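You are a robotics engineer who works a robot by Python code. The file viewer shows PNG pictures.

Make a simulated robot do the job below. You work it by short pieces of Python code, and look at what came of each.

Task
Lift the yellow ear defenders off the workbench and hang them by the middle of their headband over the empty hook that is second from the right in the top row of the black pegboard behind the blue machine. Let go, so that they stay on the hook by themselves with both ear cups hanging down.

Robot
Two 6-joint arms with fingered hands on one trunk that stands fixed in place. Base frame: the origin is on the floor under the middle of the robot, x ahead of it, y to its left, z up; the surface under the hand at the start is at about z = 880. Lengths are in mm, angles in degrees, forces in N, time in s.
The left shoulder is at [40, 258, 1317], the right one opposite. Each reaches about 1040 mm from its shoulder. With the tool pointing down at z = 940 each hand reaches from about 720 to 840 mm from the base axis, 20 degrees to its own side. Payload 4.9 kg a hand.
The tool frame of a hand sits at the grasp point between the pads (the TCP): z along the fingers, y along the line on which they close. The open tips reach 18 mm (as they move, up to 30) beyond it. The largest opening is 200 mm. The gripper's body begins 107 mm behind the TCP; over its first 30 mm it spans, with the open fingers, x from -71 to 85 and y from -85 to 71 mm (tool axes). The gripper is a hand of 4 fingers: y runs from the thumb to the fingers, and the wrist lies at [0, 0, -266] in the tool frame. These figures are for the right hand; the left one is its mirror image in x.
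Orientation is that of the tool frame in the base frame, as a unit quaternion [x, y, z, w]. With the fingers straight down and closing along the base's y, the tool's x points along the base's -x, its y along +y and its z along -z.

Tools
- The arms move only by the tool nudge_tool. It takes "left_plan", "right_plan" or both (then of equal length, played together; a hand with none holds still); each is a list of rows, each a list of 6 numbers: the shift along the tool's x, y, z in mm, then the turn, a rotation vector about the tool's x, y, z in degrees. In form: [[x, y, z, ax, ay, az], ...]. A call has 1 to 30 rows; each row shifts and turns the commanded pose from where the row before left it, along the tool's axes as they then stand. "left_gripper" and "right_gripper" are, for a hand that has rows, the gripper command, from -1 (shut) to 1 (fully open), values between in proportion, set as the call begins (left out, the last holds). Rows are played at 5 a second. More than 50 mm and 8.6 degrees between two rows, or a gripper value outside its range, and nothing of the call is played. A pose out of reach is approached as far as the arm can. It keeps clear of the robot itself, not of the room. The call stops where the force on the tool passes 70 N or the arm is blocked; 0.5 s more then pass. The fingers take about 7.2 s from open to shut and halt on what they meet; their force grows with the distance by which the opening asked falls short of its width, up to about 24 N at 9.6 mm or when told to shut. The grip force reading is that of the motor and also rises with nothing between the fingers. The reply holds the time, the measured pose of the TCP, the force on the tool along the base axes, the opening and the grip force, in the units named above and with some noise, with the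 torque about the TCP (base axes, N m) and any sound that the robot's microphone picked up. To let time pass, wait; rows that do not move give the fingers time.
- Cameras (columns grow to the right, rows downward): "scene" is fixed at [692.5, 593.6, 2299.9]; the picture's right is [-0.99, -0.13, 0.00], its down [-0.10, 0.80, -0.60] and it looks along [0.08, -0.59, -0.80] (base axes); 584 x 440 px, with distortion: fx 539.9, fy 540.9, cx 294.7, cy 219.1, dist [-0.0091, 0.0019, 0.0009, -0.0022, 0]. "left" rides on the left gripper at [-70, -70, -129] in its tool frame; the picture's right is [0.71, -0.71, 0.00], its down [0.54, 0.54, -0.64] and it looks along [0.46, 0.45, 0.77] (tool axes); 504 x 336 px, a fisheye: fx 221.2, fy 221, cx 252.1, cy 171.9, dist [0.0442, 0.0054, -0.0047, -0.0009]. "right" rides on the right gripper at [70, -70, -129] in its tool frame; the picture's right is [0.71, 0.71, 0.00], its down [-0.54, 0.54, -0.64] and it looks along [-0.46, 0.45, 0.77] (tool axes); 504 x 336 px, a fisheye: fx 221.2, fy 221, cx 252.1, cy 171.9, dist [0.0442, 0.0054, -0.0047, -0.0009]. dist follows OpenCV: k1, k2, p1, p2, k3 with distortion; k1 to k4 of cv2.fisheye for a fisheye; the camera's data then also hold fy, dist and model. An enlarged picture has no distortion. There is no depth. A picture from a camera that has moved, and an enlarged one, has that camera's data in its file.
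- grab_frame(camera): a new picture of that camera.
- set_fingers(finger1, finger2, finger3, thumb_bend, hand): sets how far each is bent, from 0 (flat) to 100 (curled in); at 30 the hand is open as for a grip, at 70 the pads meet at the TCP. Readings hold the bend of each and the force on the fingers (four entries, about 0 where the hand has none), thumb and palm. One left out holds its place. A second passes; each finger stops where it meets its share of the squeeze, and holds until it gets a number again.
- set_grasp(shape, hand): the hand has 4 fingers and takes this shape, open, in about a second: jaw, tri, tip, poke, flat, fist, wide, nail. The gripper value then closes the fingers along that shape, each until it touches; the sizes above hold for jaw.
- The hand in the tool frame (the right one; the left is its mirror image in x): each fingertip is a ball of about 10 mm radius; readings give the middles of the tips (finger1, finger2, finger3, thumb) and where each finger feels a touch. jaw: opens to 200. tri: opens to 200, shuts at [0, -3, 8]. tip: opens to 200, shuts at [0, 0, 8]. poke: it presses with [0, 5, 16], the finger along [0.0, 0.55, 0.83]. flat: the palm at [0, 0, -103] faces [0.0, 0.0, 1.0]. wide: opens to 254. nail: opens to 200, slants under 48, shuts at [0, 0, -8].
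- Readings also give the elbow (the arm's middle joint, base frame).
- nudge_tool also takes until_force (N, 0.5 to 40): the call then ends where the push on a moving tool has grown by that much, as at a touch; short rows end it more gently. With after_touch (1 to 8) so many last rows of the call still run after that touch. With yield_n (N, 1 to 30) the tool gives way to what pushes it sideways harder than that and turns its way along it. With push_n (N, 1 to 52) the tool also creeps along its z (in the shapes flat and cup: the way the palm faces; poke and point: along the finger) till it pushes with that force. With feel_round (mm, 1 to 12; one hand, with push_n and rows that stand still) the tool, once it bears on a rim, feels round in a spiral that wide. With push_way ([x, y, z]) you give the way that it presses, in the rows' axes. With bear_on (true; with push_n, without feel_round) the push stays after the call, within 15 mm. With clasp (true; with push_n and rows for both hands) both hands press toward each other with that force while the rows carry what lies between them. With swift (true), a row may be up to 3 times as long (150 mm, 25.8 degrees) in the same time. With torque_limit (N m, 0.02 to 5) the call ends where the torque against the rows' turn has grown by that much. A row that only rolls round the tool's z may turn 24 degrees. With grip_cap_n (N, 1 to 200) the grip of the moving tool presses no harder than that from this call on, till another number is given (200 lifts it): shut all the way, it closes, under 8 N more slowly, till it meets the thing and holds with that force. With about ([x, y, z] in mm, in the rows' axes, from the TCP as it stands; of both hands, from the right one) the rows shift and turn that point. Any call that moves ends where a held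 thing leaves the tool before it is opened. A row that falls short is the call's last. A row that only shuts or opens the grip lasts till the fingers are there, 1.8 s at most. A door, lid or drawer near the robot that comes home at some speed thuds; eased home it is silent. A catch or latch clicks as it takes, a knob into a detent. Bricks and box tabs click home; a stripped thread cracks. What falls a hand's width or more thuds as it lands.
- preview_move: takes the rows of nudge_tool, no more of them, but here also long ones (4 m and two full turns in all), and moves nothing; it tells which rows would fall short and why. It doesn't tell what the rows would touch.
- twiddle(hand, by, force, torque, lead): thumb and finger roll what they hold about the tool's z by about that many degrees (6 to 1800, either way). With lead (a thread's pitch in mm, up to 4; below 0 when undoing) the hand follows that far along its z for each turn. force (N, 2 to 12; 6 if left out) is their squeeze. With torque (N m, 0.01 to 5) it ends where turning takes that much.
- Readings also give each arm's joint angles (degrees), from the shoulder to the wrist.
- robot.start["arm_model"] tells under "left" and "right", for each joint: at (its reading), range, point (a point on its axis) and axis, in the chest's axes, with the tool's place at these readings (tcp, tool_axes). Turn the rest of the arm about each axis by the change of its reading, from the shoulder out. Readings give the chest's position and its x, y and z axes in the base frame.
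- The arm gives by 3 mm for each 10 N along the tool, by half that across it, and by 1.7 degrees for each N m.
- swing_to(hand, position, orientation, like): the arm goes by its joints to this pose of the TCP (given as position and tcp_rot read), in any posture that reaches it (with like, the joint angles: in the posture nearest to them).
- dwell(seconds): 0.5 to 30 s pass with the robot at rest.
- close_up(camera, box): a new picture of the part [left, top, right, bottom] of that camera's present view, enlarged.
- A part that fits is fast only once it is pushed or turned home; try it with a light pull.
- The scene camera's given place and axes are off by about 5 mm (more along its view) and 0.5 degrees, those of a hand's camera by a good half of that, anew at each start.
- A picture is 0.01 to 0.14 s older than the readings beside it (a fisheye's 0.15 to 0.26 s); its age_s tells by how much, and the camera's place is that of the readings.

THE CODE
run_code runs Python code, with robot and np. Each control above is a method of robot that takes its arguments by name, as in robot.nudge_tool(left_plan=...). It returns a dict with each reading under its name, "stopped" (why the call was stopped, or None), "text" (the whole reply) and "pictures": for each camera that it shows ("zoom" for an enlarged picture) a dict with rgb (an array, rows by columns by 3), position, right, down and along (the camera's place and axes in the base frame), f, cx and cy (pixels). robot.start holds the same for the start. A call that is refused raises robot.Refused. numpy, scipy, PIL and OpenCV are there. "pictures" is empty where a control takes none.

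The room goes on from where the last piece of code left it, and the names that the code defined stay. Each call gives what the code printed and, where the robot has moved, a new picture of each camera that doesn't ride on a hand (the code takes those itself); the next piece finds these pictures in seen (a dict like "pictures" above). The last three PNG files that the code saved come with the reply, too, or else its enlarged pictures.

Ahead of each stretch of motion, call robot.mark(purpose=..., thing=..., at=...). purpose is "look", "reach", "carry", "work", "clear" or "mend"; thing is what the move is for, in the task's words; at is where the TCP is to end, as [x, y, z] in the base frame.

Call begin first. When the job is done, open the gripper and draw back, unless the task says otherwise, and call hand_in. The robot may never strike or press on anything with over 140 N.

Request:
begin()

```text
The code runs in /workdir/runs/start0.
time_s: 0.0
left_position: [338.7, 566.9, 1558.5]
left_tcp_rot: [0.0, 1.0, -0.001, 0.001]
left_force: [-0.2, -0.4, -0.1]
left_moment: [-0.01, 0.03, 0.0]
left_opening: 199.6
left_grasp_force: 0.0
left_shape: jaw
left_bend: [30.0, 30.0, 30.0, 30.0]
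left_finger forces: [0.0, 0.0, 0.1, 0.0, 0.0, 0.1]
left_fingertips: [[-109.6, -0.1, 8.2], [-0.5, 109.7, 7.8], [110.0, 0.0, 8.2], [-0.6, -110.4, 7.9]]
left_joint angles: [12.0, 144.6, 0.0, 71.2, -109.9, 159.8, -172.5]
left_elbow: [10.1, 475.1, 1617.9]
right_position: [433.8, -661.1, 1405.2]
right_tcp_rot: [0.0, 1.0, -0.001, 0.0]
right_force: [-0.6, 0.7, -0.2]
right_moment: [-0.01, 0.05, 0.01]
right_opening: 200.0
right_grasp_force: 0.1
right_shape: jaw
right_bend: [30.0, 30.0, 30.0, 30.0]
right_finger forces: [0.0, 0.0, 0.0, 0.0, 0.0, 0.0]
right_fingertips: [[109.7, 0.2, 8.0], [-0.3, 109.2, 8.1], [-109.6, 0.5, 8.3], [-0.1, -109.9, 7.6]]
right_joint angles: [1.0, 130.7, 0.0, 71.2, -97.8, 129.5, 28.7]
right_elbow: [69.6, -542.7, 1559.9]
chest position: [0.1, -0.4, 1317.0]
chest axes: [[1.0, 0.0, 0.0], [0.0, 1.0, 0.0], [0.0, 0.0, 1.0]]
at 0 s; pictures: scene
```

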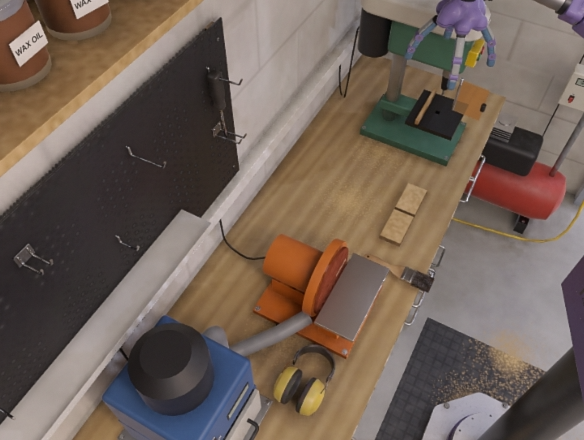

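```python
from PIL import Image
import cv2
print(robot.start.keys())
print(robot.start['arm_model'])
def save(p,name,s=1):
    im=Image.fromarray(p['rgb'])
    if s!=1: im=im.resize((int(im.width*s),int(im.height*s)),Image.LANCZOS)
    im.save(name)
S0=robot.grab_frame(camera='scene')['pictures']['scene']
L0=robot.grab_frame(camera='left')['pictures']['left']
R0=robot.grab_frame(camera='right')['pictures']['right']
for p in (S0,L0,R0): print({k:v for k,v in p.items() if k!='rgb'})
save(S0,'s.png',2);save(L0,'l.png',2);save(R0,'r.png',2)
```

```text
dict_keys(['stopped', 'text', 'time_s', 'left_position', 'left_tcp_rot', 'left_force', 'left_moment', 'left_opening', 'left_grasp_force', 'left_shape', 'left_bend', 'left_finger forces', 'left_fingertips', 'left_joint angles', 'left_elbow', 'right_position', 'right_tcp_rot', 'right_force', 'right_moment', 'right_opening', 'right_grasp_force', 'right_shape', 'right_bend', 'right_finger forces', 'right_fingertips', 'right_joint angles', 'right_elbow', 'chest position', 'chest axes', 'pictures', 'arm_model'])
{'left': {'at': [12.05, 144.61, 0.0, 71.21, -109.88, 159.79, -172.46], 'range': [[-66.0, 170.0], [-23.0, 147.0], [0.0, 0.0], [2.0, 144.0], [-164.0, 164.0], [-164.0, 164.0], [-172.0, 172.0]], 'point': [[40.0, 181.6, 0.0], [40.0, 258.1, 0.0], [21.0, 322.9, 89.3], [8.5, 474.2, 304.4], [103.8, 515.9, 384.7], [339.5, 566.4, 507.7], [339.5, 566.4, 452.7]], 'axis': [[0.0, -1.0, 0.0], [0.978, 0.0, 0.2087], [0.0, 0.0, 0.0], [0.1209, 0.8153, -0.5663], [-0.8711, -0.1865, -0.4544], [-0.859, 0.1131, 0.4994], [-0.0009, -0.0005, 1.0]], 'slides': [False, False, False, False, False, False, False], 'tcp': [339.7, 566.5, 242.0], 'tool_axes': [[-1.0, -0.0004, -0.0009], [-0.0004, 1.0, 0.0005], [0.0009, 0.0005, -1.0]]}, 'right': {'at': [1.03, 130.67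, 0.0, 71.16, -97.83, 129.54, 28.75], 'range': [[-66.0, 170.0], [-23.0, 147.0], [0.0, 0.0], [2.0, 144.0], [-164.0, 164.0], [-164.0, 164.0], [-172.0, 172.0]], 'point': [[40.0, -181.7, 0.0], [40.0, -258.1, 0.0], [38.7, -343.0, 72.9], [68.4, -541.2, 243.7], [177.4, -595.8, 292.7], [432.4, -662.1, 354.2], [432.4, -662.1, 299.2]], 'axis': [[0.0, -1.0, 0.0], [-0.9998, 0.0, -0.018], [0.0, 0.0, 0.0], [-0.0137, 0.6517, 0.7583], [0.9425, -0.2449, 0.2274], [0.7595, 0.4164, -0.4998], [0.0004, 0.0003, -1.0]], 'slides': [False, False, False, False, False, False, False], 'tcp': [432.5, -662.0, 88.5], 'tool_axes': [[-1.0, 0.0003, -0.0003], [0.0003, 1.0, 0.0003], [0.0004, 0.0003, -1.0]]}}
{'position': array([ 692.5,  593.6, 2299.9]), 'right': array([-0.9917, -0.1286,  0.    ]), 'down': array([-0.1032,  0.7961, -0.5962]), 'along': array([ 0.0766, -0.5913, -0.8028]), 'f': 539.9, 'cx': 294.7, 'cy': 219.1, 'fy': 540.9, 'dist': array([-0.0091,  0.0019,  0.0009, -0.0022,  0.    ]), 'model': 'radial', 'age_s': 0.121}
{'position': array([ 409.8,  495.6, 1688.2]), 'right': array([-7.067e-01, -7.075e-01, -2.000e-04]), 'down': array([-0.542 ,  0.5411,  0.643 ]), 'along': array([-0.4548,  0.4545, -0.7658]), 'f': 221.2, 'cx': 252.1, 'cy': 171.9, 'fy': 221.0, 'dist': array([ 0.0442,  0.0054, -0.0047, -0.0009]), 'model': 'fisheye', 'age_s': 0.237}
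{'position': array([ 362.8, -731. , 1533.6]), 'right': array([-7.070e-01,  7.072e-01, -6.000e-04]), 'down': array([0.5409, 0.5411, 0.6439]), 'along': array([ 0.4556,  0.4549, -0.7651]), 'f': 221.2, 'cx': 252.1, 'cy': 171.9, 'fy': 221.0, 'dist': array([ 0.0442,  0.0054, -0.0047, -0.0009]), 'model': 'fisheye', 'age_s': 0.172}
at 0 s; pictures: s.png, l.png, r.png
```

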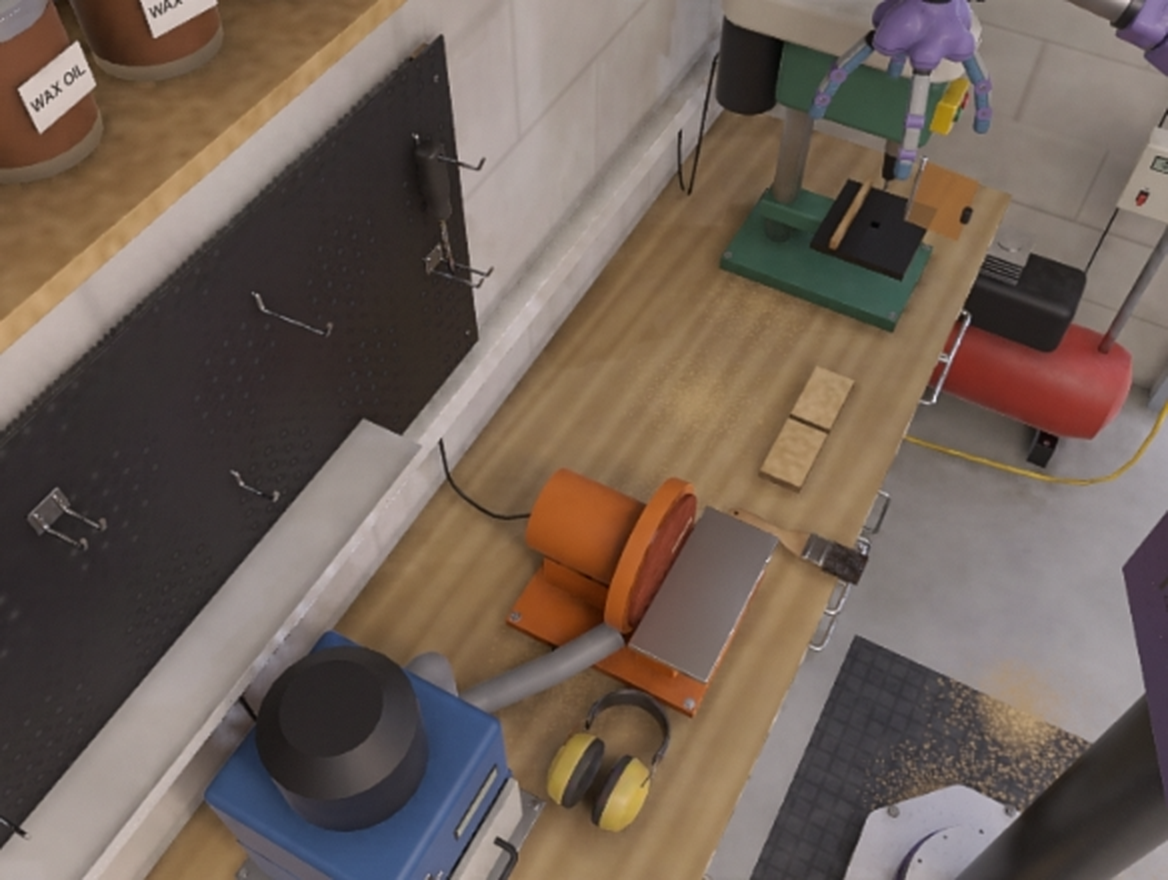

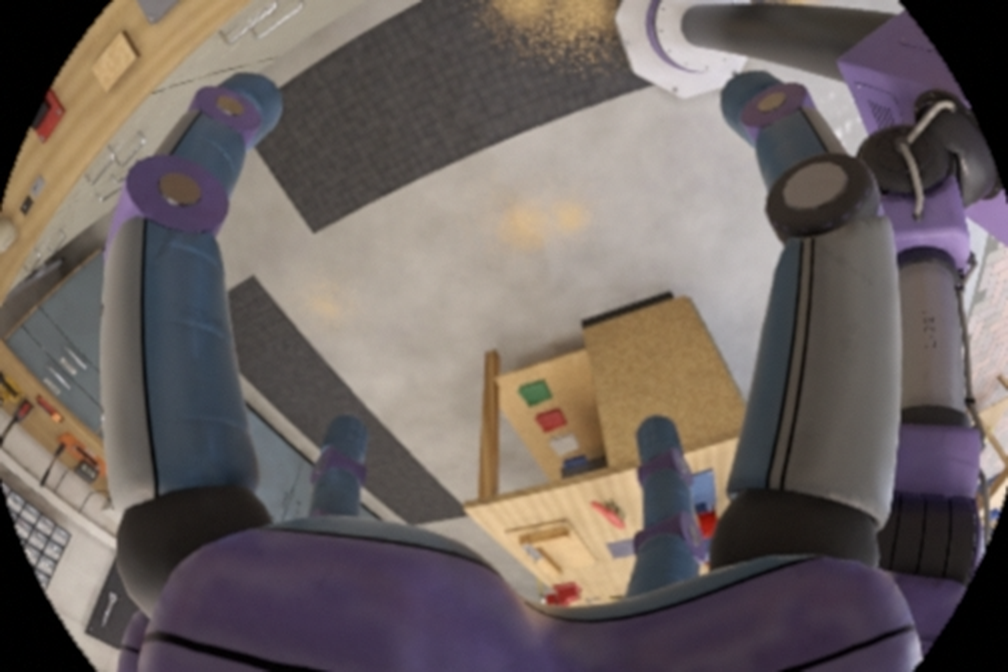

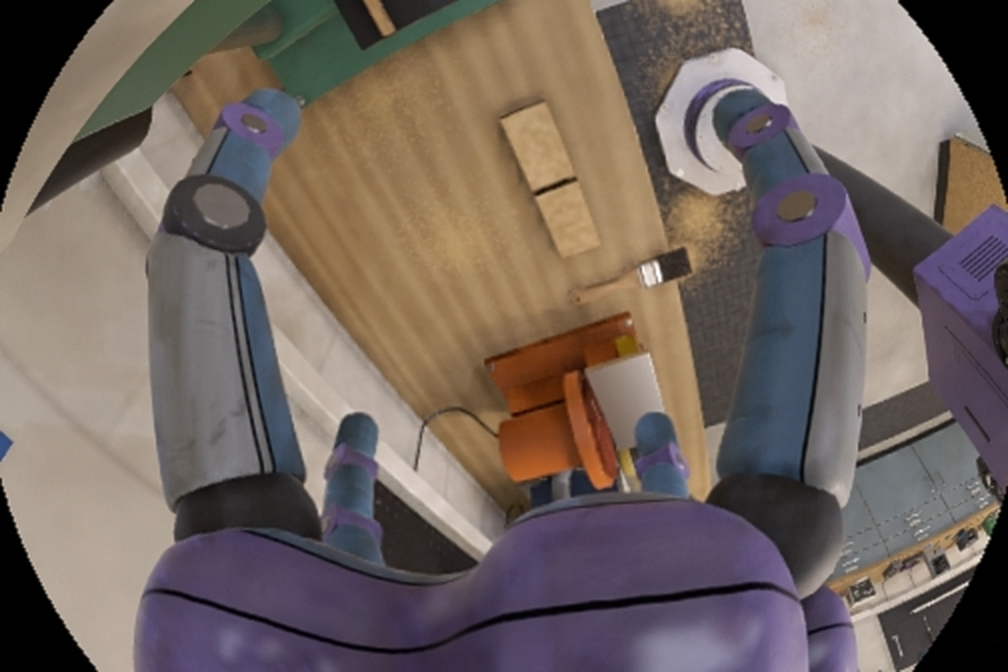

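```python
Z1=robot.close_up(camera='scene',box=[255,330,365,430])['pictures']['zoom']
Z2=robot.close_up(camera='scene',box=[100,120,200,195])['pictures']['zoom']
Z3=robot.close_up(camera='scene',box=[0,0,292,440])['pictures']['zoom']
for p in (Z1,Z2,Z3): print(p['rgb'].shape,{k:v for k,v in p.items() if k!='rgb'})
save(Z1,'z1.png',2);save(Z2,'z2.png',2);save(Z3,'z3.png',2)
```

```text
(443, 584, 3) {'position': array([ 692.5,  593.6, 2299.9]), 'right': array([-0.9917, -0.1286,  0.    ]), 'down': array([-0.1032,  0.7961, -0.5962]), 'along': array([ 0.0766, -0.5913, -0.8028]), 'f': 2389.7, 'cx': 223.3, 'cy': -489.9, 'age_s': 0.121}
(443, 584, 3) {'position': array([ 692.5,  593.6, 2299.9]), 'right': array([-0.9917, -0.1286,  0.    ]), 'down': array([-0.1032,  0.7961, -0.5962]), 'along': array([ 0.0766, -0.5913, -0.8028]), 'f': 3154.2, 'cx': 1136.6, 'cy': 580.9, 'age_s': 0.121}
(443, 584, 3) {'position': array([ 692.5,  593.6, 2299.9]), 'right': array([-0.9917, -0.1286,  0.    ]), 'down': array([-0.1032,  0.7961, -0.5962]), 'along': array([ 0.0766, -0.5913, -0.8028]), 'f': 543.4, 'cx': 297.2, 'cy': 220.7, 'age_s': 0.121}
at 0 s; pictures: z1.png, z2.png, z3.png
```

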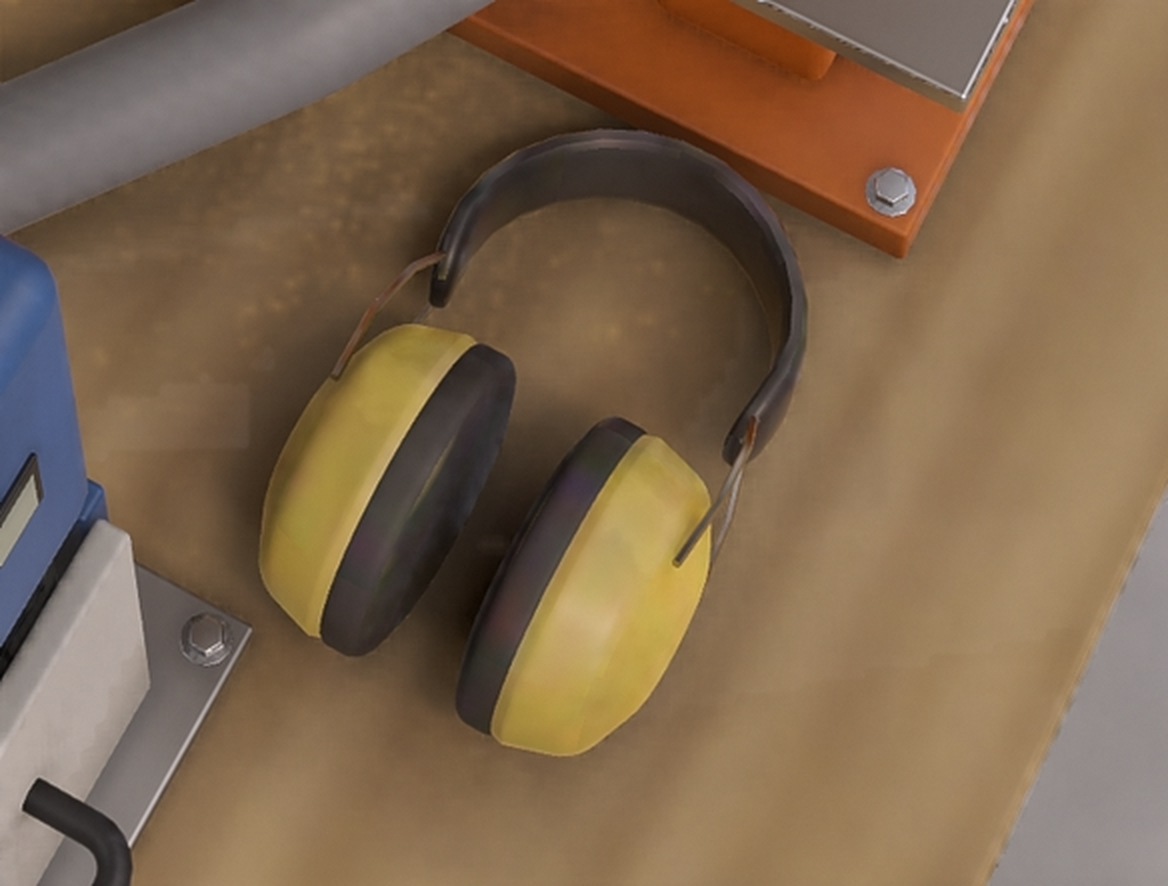

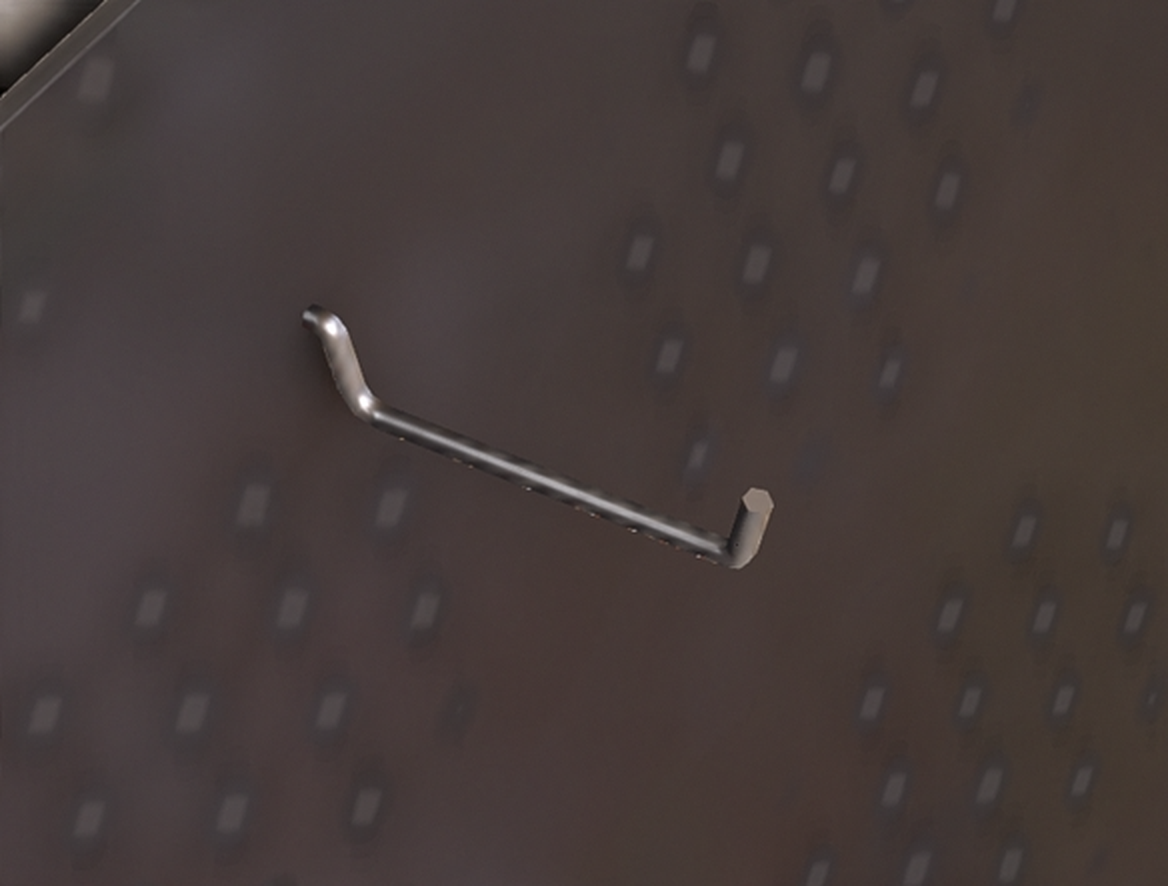

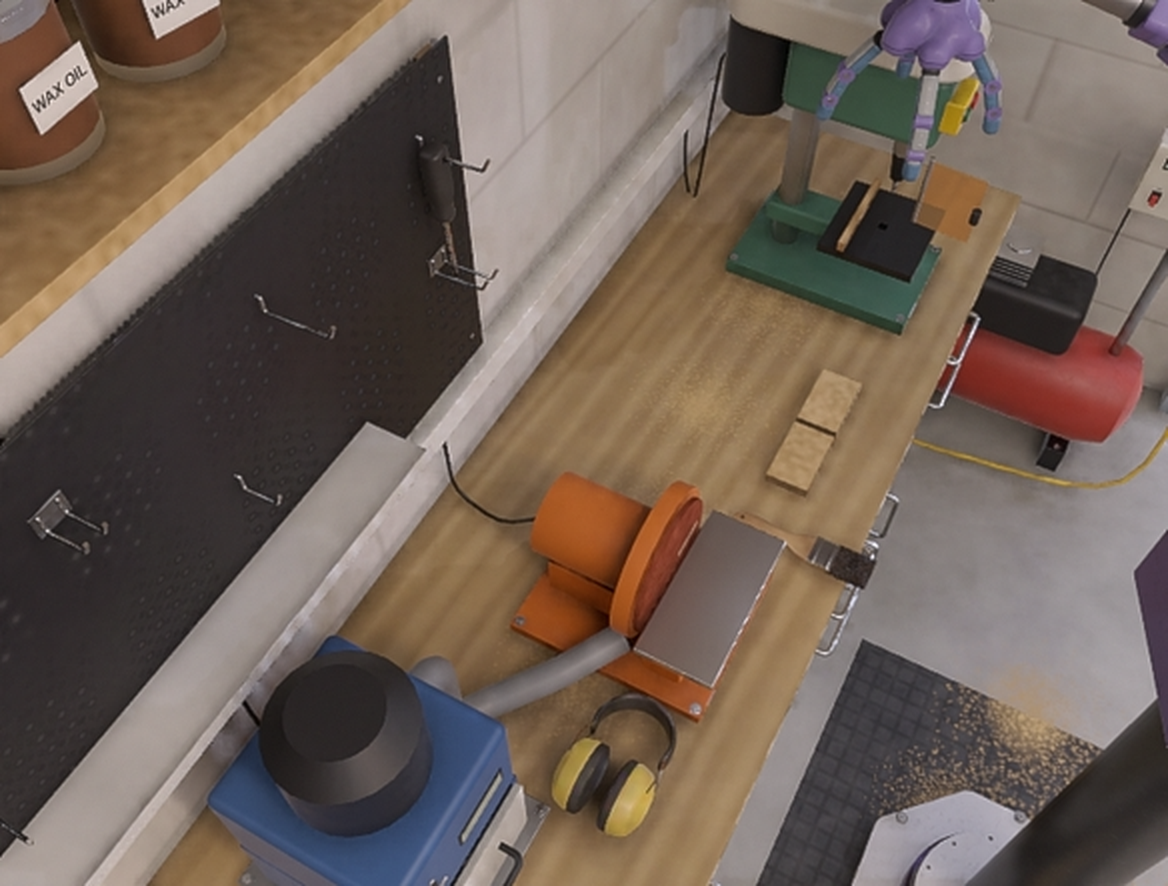

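```python
Z4=robot.close_up(camera='scene',box=[160,50,290,150])['pictures']['zoom']
Z5=robot.close_up(camera='scene',box=[0,200,160,320])['pictures']['zoom']
Z6=robot.close_up(camera='scene',box=[140,140,300,260])['pictures']['zoom']
save(Z4,'z1.png',2);save(Z5,'z2.png',2);save(Z6,'z3.png',2)
```

```text
at 0 s; pictures: z1.png, z2.png, z3.png
```

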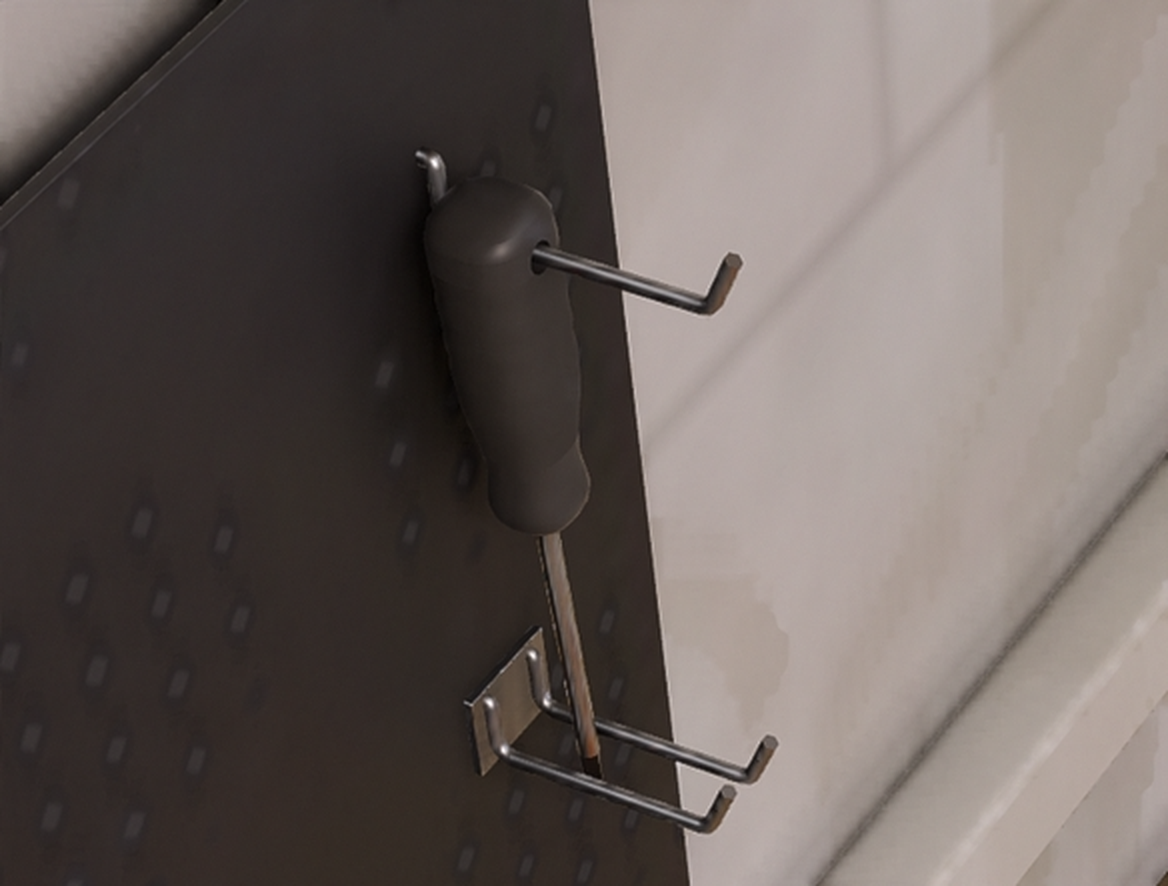

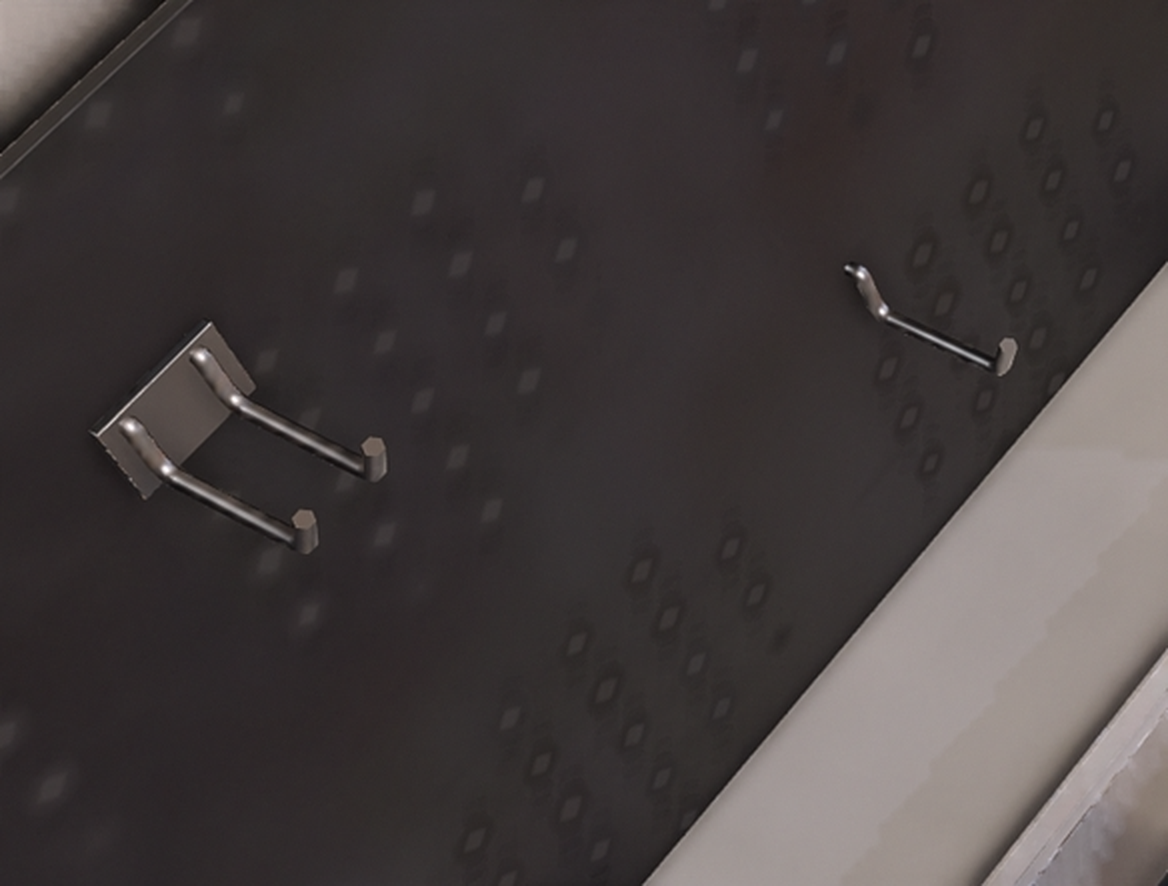

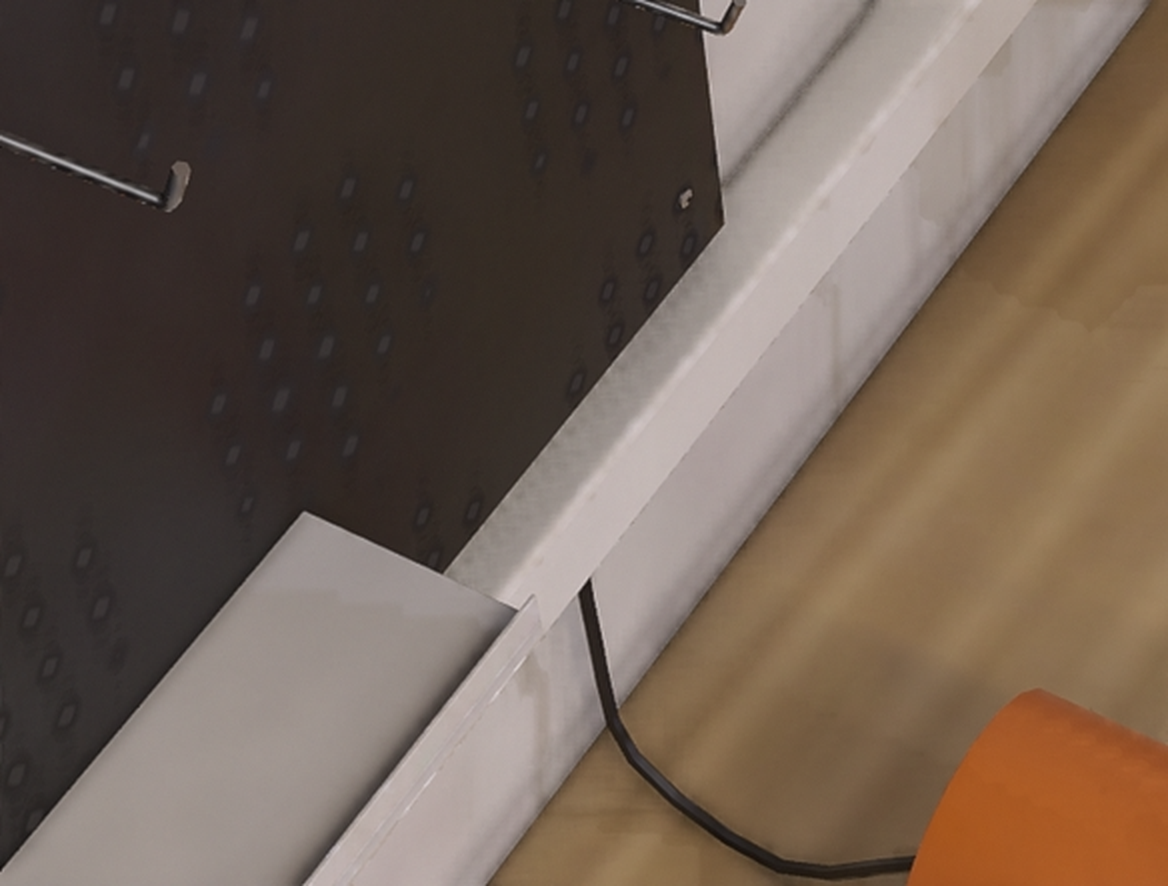

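```python
from scipy.spatial.transform import Rotation as Rot
from scipy.optimize import least_squares
np.set_printoptions(precision=2,suppress=True,linewidth=150)
def camR(p):
    M=np.array([p['right'],p['down'],p['along']]).T
    U,_,Vt=np.linalg.svd(M); return U@Vt
def ray(p,u,v,s=1):
    u=(u+.5)/s-.5; v=(v+.5)/s-.5
    K=np.array([[p['f'],0,p['cx']],[0,p.get('fy',p['f']),p['cy']],[0,0,1.]])
    pt=np.array([[[u,v]]],float)
    m=p.get('model')
    if m=='fisheye':
        xd=(u-K[0,2])/K[0,0]; yd=(v-K[1,2])/K[1,1]; td=np.hypot(xd,yd); k=p['dist']; t=td
        for _ in range(30): t=td/(1+k[0]*t**2+k[1]*t**4+k[2]*t**6+k[3]*t**8)
        d=np.array([np.sin(t)*xd/max(td,1e-9),np.sin(t)*yd/max(td,1e-9),np.cos(t)])
    else:
        x,y=cv2.undistortPoints(pt,K,np.array(p['dist'],float) if m else None)[0,0]
        d=np.array([x,y,1.])
    d=camR(p)@d
    return np.array(p['position'],float),d/np.linalg.norm(d)
def proj(p,X,s=1):
    X=np.atleast_2d(np.array(X,float)); c=(X-p['position'])@camR(p)
    m=p.get('model'); fx=p['f']; fy=p.get('fy',fx)
    if m=='fisheye':
        r=np.hypot(c[:,0],c[:,1]); t=np.arctan2(r,c[:,2]); k=p['dist']
        td=t*(1+k[0]*t**2+k[1]*t**4+k[2]*t**6+k[3]*t**8)
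        x=td*c[:,0]/r; y=td*c[:,1]/r
    else:
        x=c[:,0]/c[:,2]; y=c[:,1]/c[:,2]
        if m:
            k1,k2,p1,p2,k3=p['dist']; r2=x*x+y*y; a=1+k1*r2+k2*r2**2+k3*r2**3
            x,y=x*a+2*p1*x*y+p2*(r2+2*x*x), y*a+p1*(r2+2*y*y)+2*p2*x*y
    uv=np.c_[fx*x+p['cx'],fy*y+p['cy']]
    return (uv+.5)*s-.5
def onplane(r,n,d):
    o,v=r; n=np.array(n,float); return o+v*(d-o@n)/(v@n)
def onz(p,u,v,z,s=2): return onplane(ray(p,u,v,s),[0,0,1],z)
def tri(*rs):
    A=np.zeros((3,3));b=np.zeros(3)
    for o,d in rs:
        P=np.eye(3)-np.outer(d,d);A+=P;b+=P@o
    X=np.linalg.solve(A,b)
    return X,[round(float(np.linalg.norm(np.cross(X-o,d))),1) for o,d in rs]
print('front edge');
for uv in [(706,878),(810,640),(905,437),(1008,197)]: print(onz(S0,*uv,880))
print(onz(Z1,1166,490,880),onz(Z1,992,884,880))
print('back edge')
for uv in [(1150,5),(487,884)]: print(onz(Z6,*uv,880))
print('tri blocks')
print(tri(ray(S0,817,366,2),ray(R0,500,118,2)))
print(tri(ray(S0,854,379,2),ray(R0,545,101,2)))
print(tri(ray(S0,799,486,2),ray(R0,599,246,2)))
print(tri(ray(S0,761,470,2),ray(R0,562,258,2)))
print('brush hole',tri(ray(S0,737,513,2),ray(R0,579,297,2)))
print('drill bolt',tri(ray(S0,728,256,2),ray(R0,301,101,2)))
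print('ear')
for n,uv,z in [('band top',(690,145),920),('L end',(440,262),930),('R end',(752,425),930),('pivL',(337,375),950),('pivR',(679,563),950),('cupL',(385,485),920),('cupR',(590,590),920)]:
    print(n,onz(Z1,*uv,z))
```

```text
front edge
[594.05 211.04 880.  ]
[ 466.97 -135.55  880.  ]
[ 314.66 -522.44  880.  ]
[   85.2  -1146.98   880.  ]
[542.37  66.77 880.  ] [587.35 188.22 880.  ]
back edge
[ 864.18 -812.73  880.  ]
[1077.84 -259.18  880.  ]
tri blocks
(array([ 458.81, -647.44,  890.56]), [2.1, 2.1])
(array([ 396.88, -622.16,  895.78]), [2.5, 2.5])
(array([ 487.71, -391.23,  895.4 ]), [1.1, 1.1])
(array([ 547.45, -415.44,  893.32]), [1.6, 1.6])
brush hole (array([ 579.83, -332.39,  888.17]), [2.9, 2.9])
drill bolt (array([ 625.17, -881.22,  903.61]), [2.2, 2.2])
ear
band top [695.36  -7.11 920.  ]
L end [765.89  43.83 930.  ]
R end [668.75  81.54 930.  ]
pivL [790.06  89.71 950.  ]
pivR [686.   131.59 950.  ]
cupL [773.57 109.54 920.  ]
cupR [710.59 132.43 920.  ]
at 0 s; pictures: none, as the robot has not moved
```

```python
ang=np.radians(-20.8)
N=np.array([np.cos(ang),np.sin(ang),0]); U=np.array([-np.sin(ang),np.cos(ang),0]); Zv=np.array([0,0,1.])
B=np.array([N,U,Zv]).T   # bench frame -> base
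def tob(X): return np.array(X)@B
def fromb(X): return np.array(X,float)@B.T
for D in (1070,1085,1100):
    print('D',D)
    f=lambda p,u,v,d=0: tob(onplane(ray(p,u,v,2),N,D-d))
    print(' root',f(Z2,310,316),' hook1',f(Z4,420,157),' low',f(Z5,849,268),'dbl',f(Z5,198,353),f(Z5,126,424),'dbl2',f(Z4,488,703))
    print(' board TR',f(S0,443,37),'BR',f(Z6,724,225),'top edge',f(Z2,0,130),f(Z5,0,178),f(Z4,0,228))
    print(' tray',f(Z6,304,513),f(Z6,0,873))
    hs=[(701,50),(816,72),(924,90),(731,160),(843,177),(948,191),(640,254),(757,264),(866,275),(669,356),(784,365),(890,373),(254,505),(391,508),(151,607),(292,609),(425,610),(45,714),(192,713),(331,711),(89,820),(232,815),(367,807),(1025,532),(1117,532),(950,616),(1044,617),(1136,617),(873,704),(970,703),(1063,701),(895,789),(990,785),(1081,781)]
    if D==1085:
        for h in hs: print('   ',h,f(Z2,*h))
```

```text
D 1070
 root [1070.    306.66 1545.43]  hook1 [1070.     30.63 1542.97]  low [1070.    408.11 1372.35] dbl [1070.    569.89 1543.09] [1070.    592.04 1543.39] dbl2 [1070.     38.88 1363.35]
 board TR [1070.    -45.26 1621.48] BR [1070.    -42.37 1133.4 ] top edge [1070.    349.63 1624.44] [1070.    582.05 1626.02] [1070.    176.94 1623.78]
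 tray [1070.    212.34 1238.36] [1070.    377.53 1240.14]
D 1085
 root [1085.    294.96 1527.57]  hook1 [1085.     12.39 1525.04]  low [1085.    398.81 1350.39] dbl [1085.    564.42 1525.17] [1085.    587.09 1525.47] dbl2 [1085.     20.84 1341.17]
 board TR [1085.    -65.29 1605.41] BR [1085.    -62.33 1105.78] top edge [1085.    338.94 1608.44] [1085.    576.87 1610.07] [1085.    162.17 1607.77]
 tray [1085.    198.4  1213.22] [1085.    367.51 1215.05]
    (701, 50) [1085.    193.1  1503.74]
    (816, 72) [1085.    166.68 1476.15]
    (924, 90) [1085.    140.14 1449.17]
    (731, 160) [1085.    193.06 1476.21]
    (843, 177) [1085.    166.56 1448.89]
    (948, 191) [1085.    140.06 1422.12]
    (640, 254) [1085.    220.61 1476.31]
    (757, 264) [1085.   193.6 1449.7]
    (866, 275) [1085.    167.   1423.02]
    (669, 356) [1085.    220.79 1449.9 ]
    (784, 365) [1085.    193.71 1422.62]
    (890, 373) [1085.   167.2 1396. ]
    (254, 505) [1085.    319.29 1503.84]
    (391, 508) [1085.    292.34 1477.19]
    (151, 607) [1085.    346.1  1504.37]
    (292, 609) [1085.    319.54 1477.52]
    (425, 610) [1085.    292.75 1450.66]
    (45, 714) [1085.    373.1  1504.54]
    (192, 713) [1085.    346.46 1477.47]
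    (331, 711) [1085.    319.46 1450.33]
    (89, 820) [1085.    373.45 1477.46]
    (232, 815) [1085.    346.71 1450.44]
    (367, 807) [1085.    319.52 1423.88]
    (1025, 532) [1085.    140.89 1324.27]
    (1117, 532) [1085.    113.97 1298.21]
    (950, 616) [1085.    167.59 1324.57]
    (1044, 617) [1085.    141.17 1297.98]
    (1136, 617) [1085.    113.82 1270.77]
    (873, 704) [1085.    194.53 1324.45]
    (970, 703) [1085.    168.15 1297.79]
    (1063, 701) [1085.    141.39 1271.09]
    (895, 789) [1085.    194.83 1297.9 ]
    (990, 785) [1085.    168.37 1271.4 ]
    (1081, 781) [1085.    141.63 1244.69]
D 1100
 root [1100.    283.26 1509.7 ]  hook1 [1100.     -5.84 1507.12]  low [1100.    389.51 1328.42] dbl [1100.    558.95 1507.24] [1100.    582.15 1507.56] dbl2 [1100.      2.79 1318.99]
 board TR [1100.    -85.33 1589.34] BR [1100.    -82.3  1078.15] top edge [1100.    328.26 1592.44] [1100.    571.69 1594.11] [1100.    147.39 1591.76]
 tray [1100.    184.46 1188.08] [1100.    357.48 1189.95]
at 0 s; pictures: none, as the robot has not moved
```

```python
RZ1=robot.close_up(camera='right',box=[160,195,270,295])['pictures']['zoom']
RZ2=robot.close_up(camera='right',box=[235,150,345,260])['pictures']['zoom']
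Z7=robot.close_up(camera='scene',box=[262,342,346,418])['pictures']['zoom']
save(RZ1,'z1.png',2);save(RZ2,'z2.png',2);save(Z7,'z3.png',2)
print(RZ1['rgb'].shape,{k:v for k,v in RZ1.items() if k!='rgb'})
```

```text
(504, 504, 3) {'position': array([ 362.8, -731. , 1533.6]), 'right': array([-0.71,  0.71, -0.  ]), 'down': array([0.54, 0.54, 0.64]), 'along': array([ 0.46,  0.45, -0.77]), 'f': 877.0, 'cx': 425.5, 'cy': -78.8, 'age_s': 0.172}
at 0 s; pictures: z1.png, z2.png, z3.png
```

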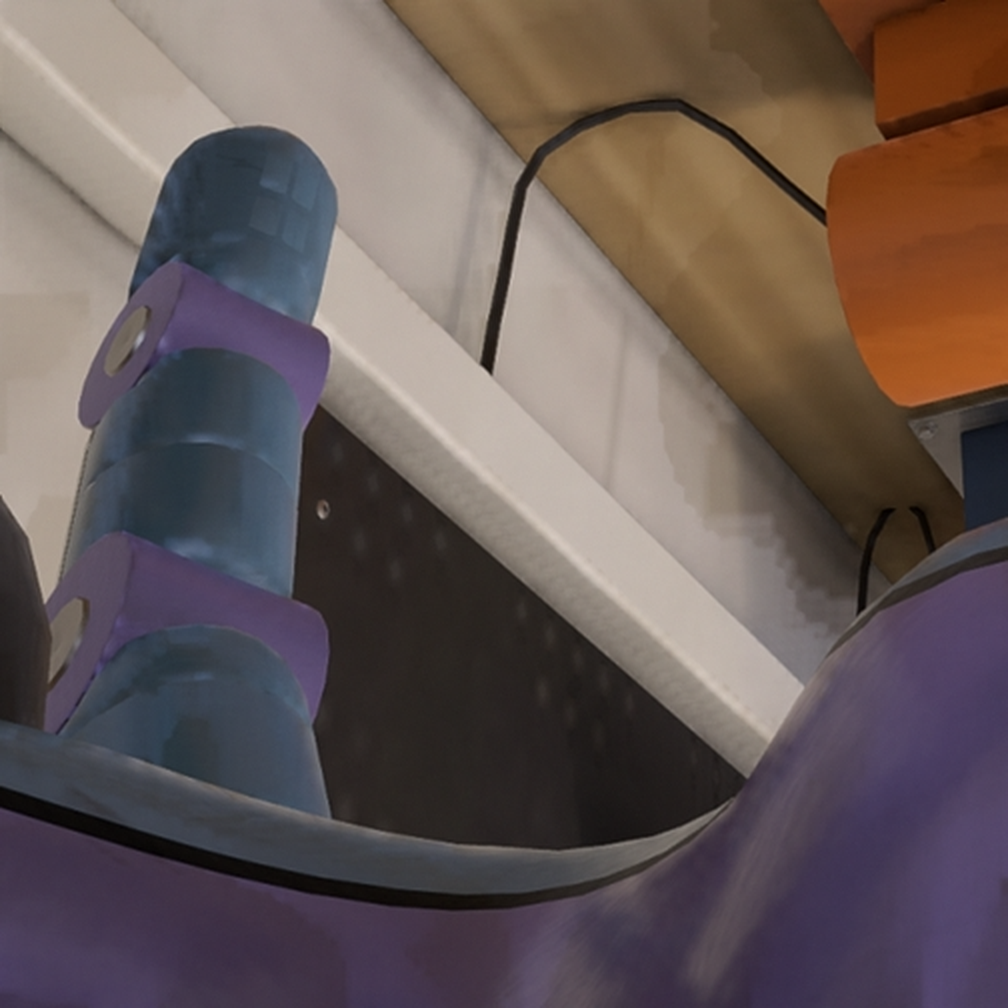

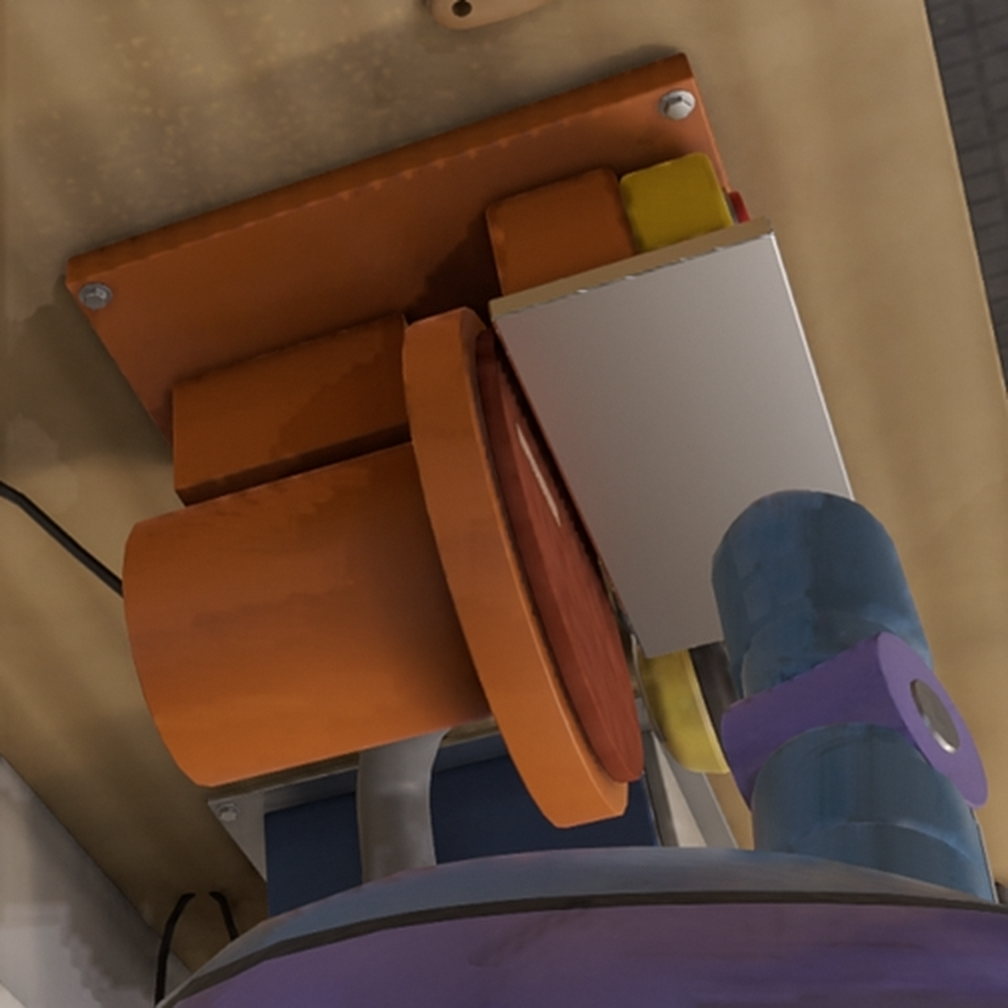

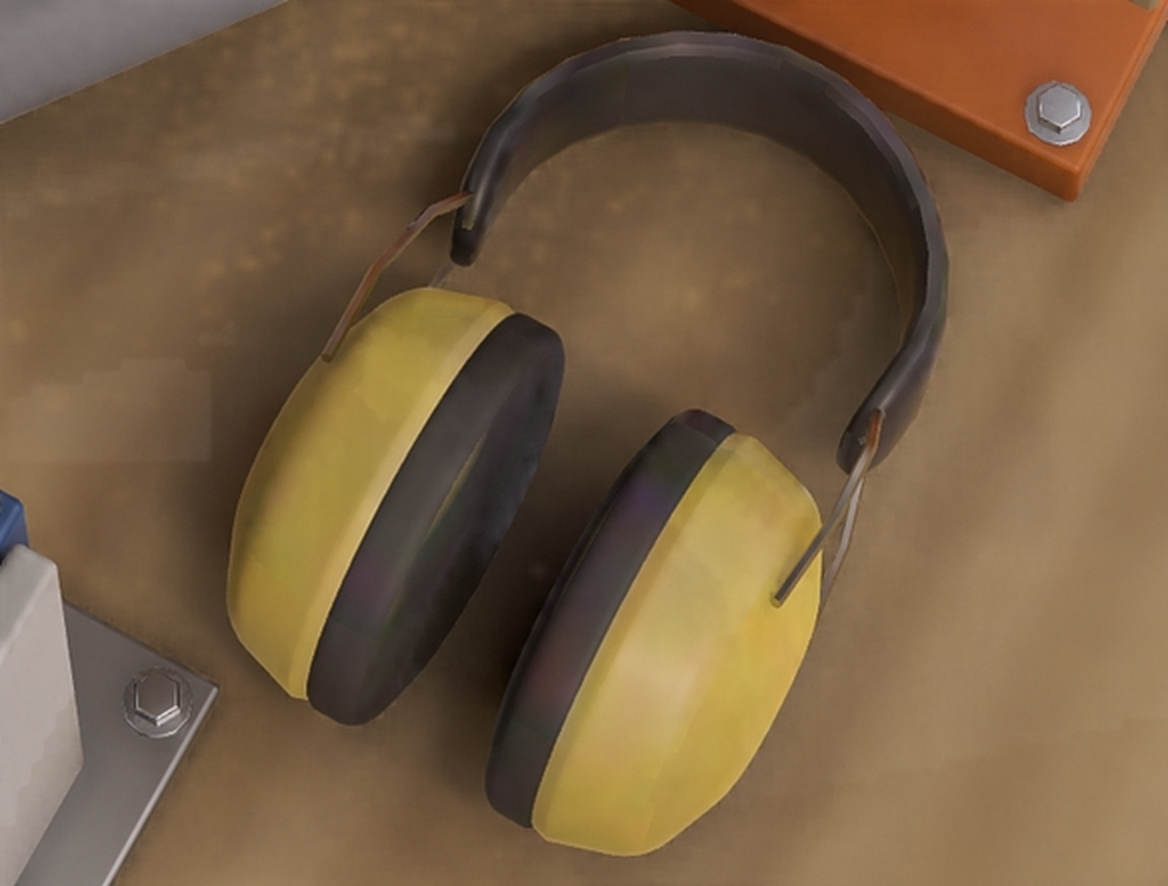

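```python
X,e=tri(ray(Z6,684,198,2),ray(RZ1,323,509,2)); print('screw',X,tob(X),e)
Z8=robot.close_up(camera='scene',box=[240,225,410,365])['pictures']['zoom']
Z9=robot.close_up(camera='scene',box=[90,290,290,440])['pictures']['zoom']
Z10=robot.close_up(camera='scene',box=[390,0,520,100])['pictures']['zoom']
save(Z8,'z1.png',2);save(Z9,'z2.png',2);save(Z10,'z3.png',2)
st=robot.start
Rr=Rot.from_quat(st['right_tcp_rot']).as_matrix()
tips=np.array(st['right_fingertips'])@Rr.T+st['right_position']
print(proj(Z10,tips,2))
```

```text
screw [ 995.88 -408.26 1158.16] [1075.95  -28.01 1158.16] [1.5, 1.5]
[[903.81 539.43]
 [551.96 742.39]
 [175.55 483.23]
 [523.05 295.22]]
at 0 s; pictures: z1.png, z2.png, z3.png
```

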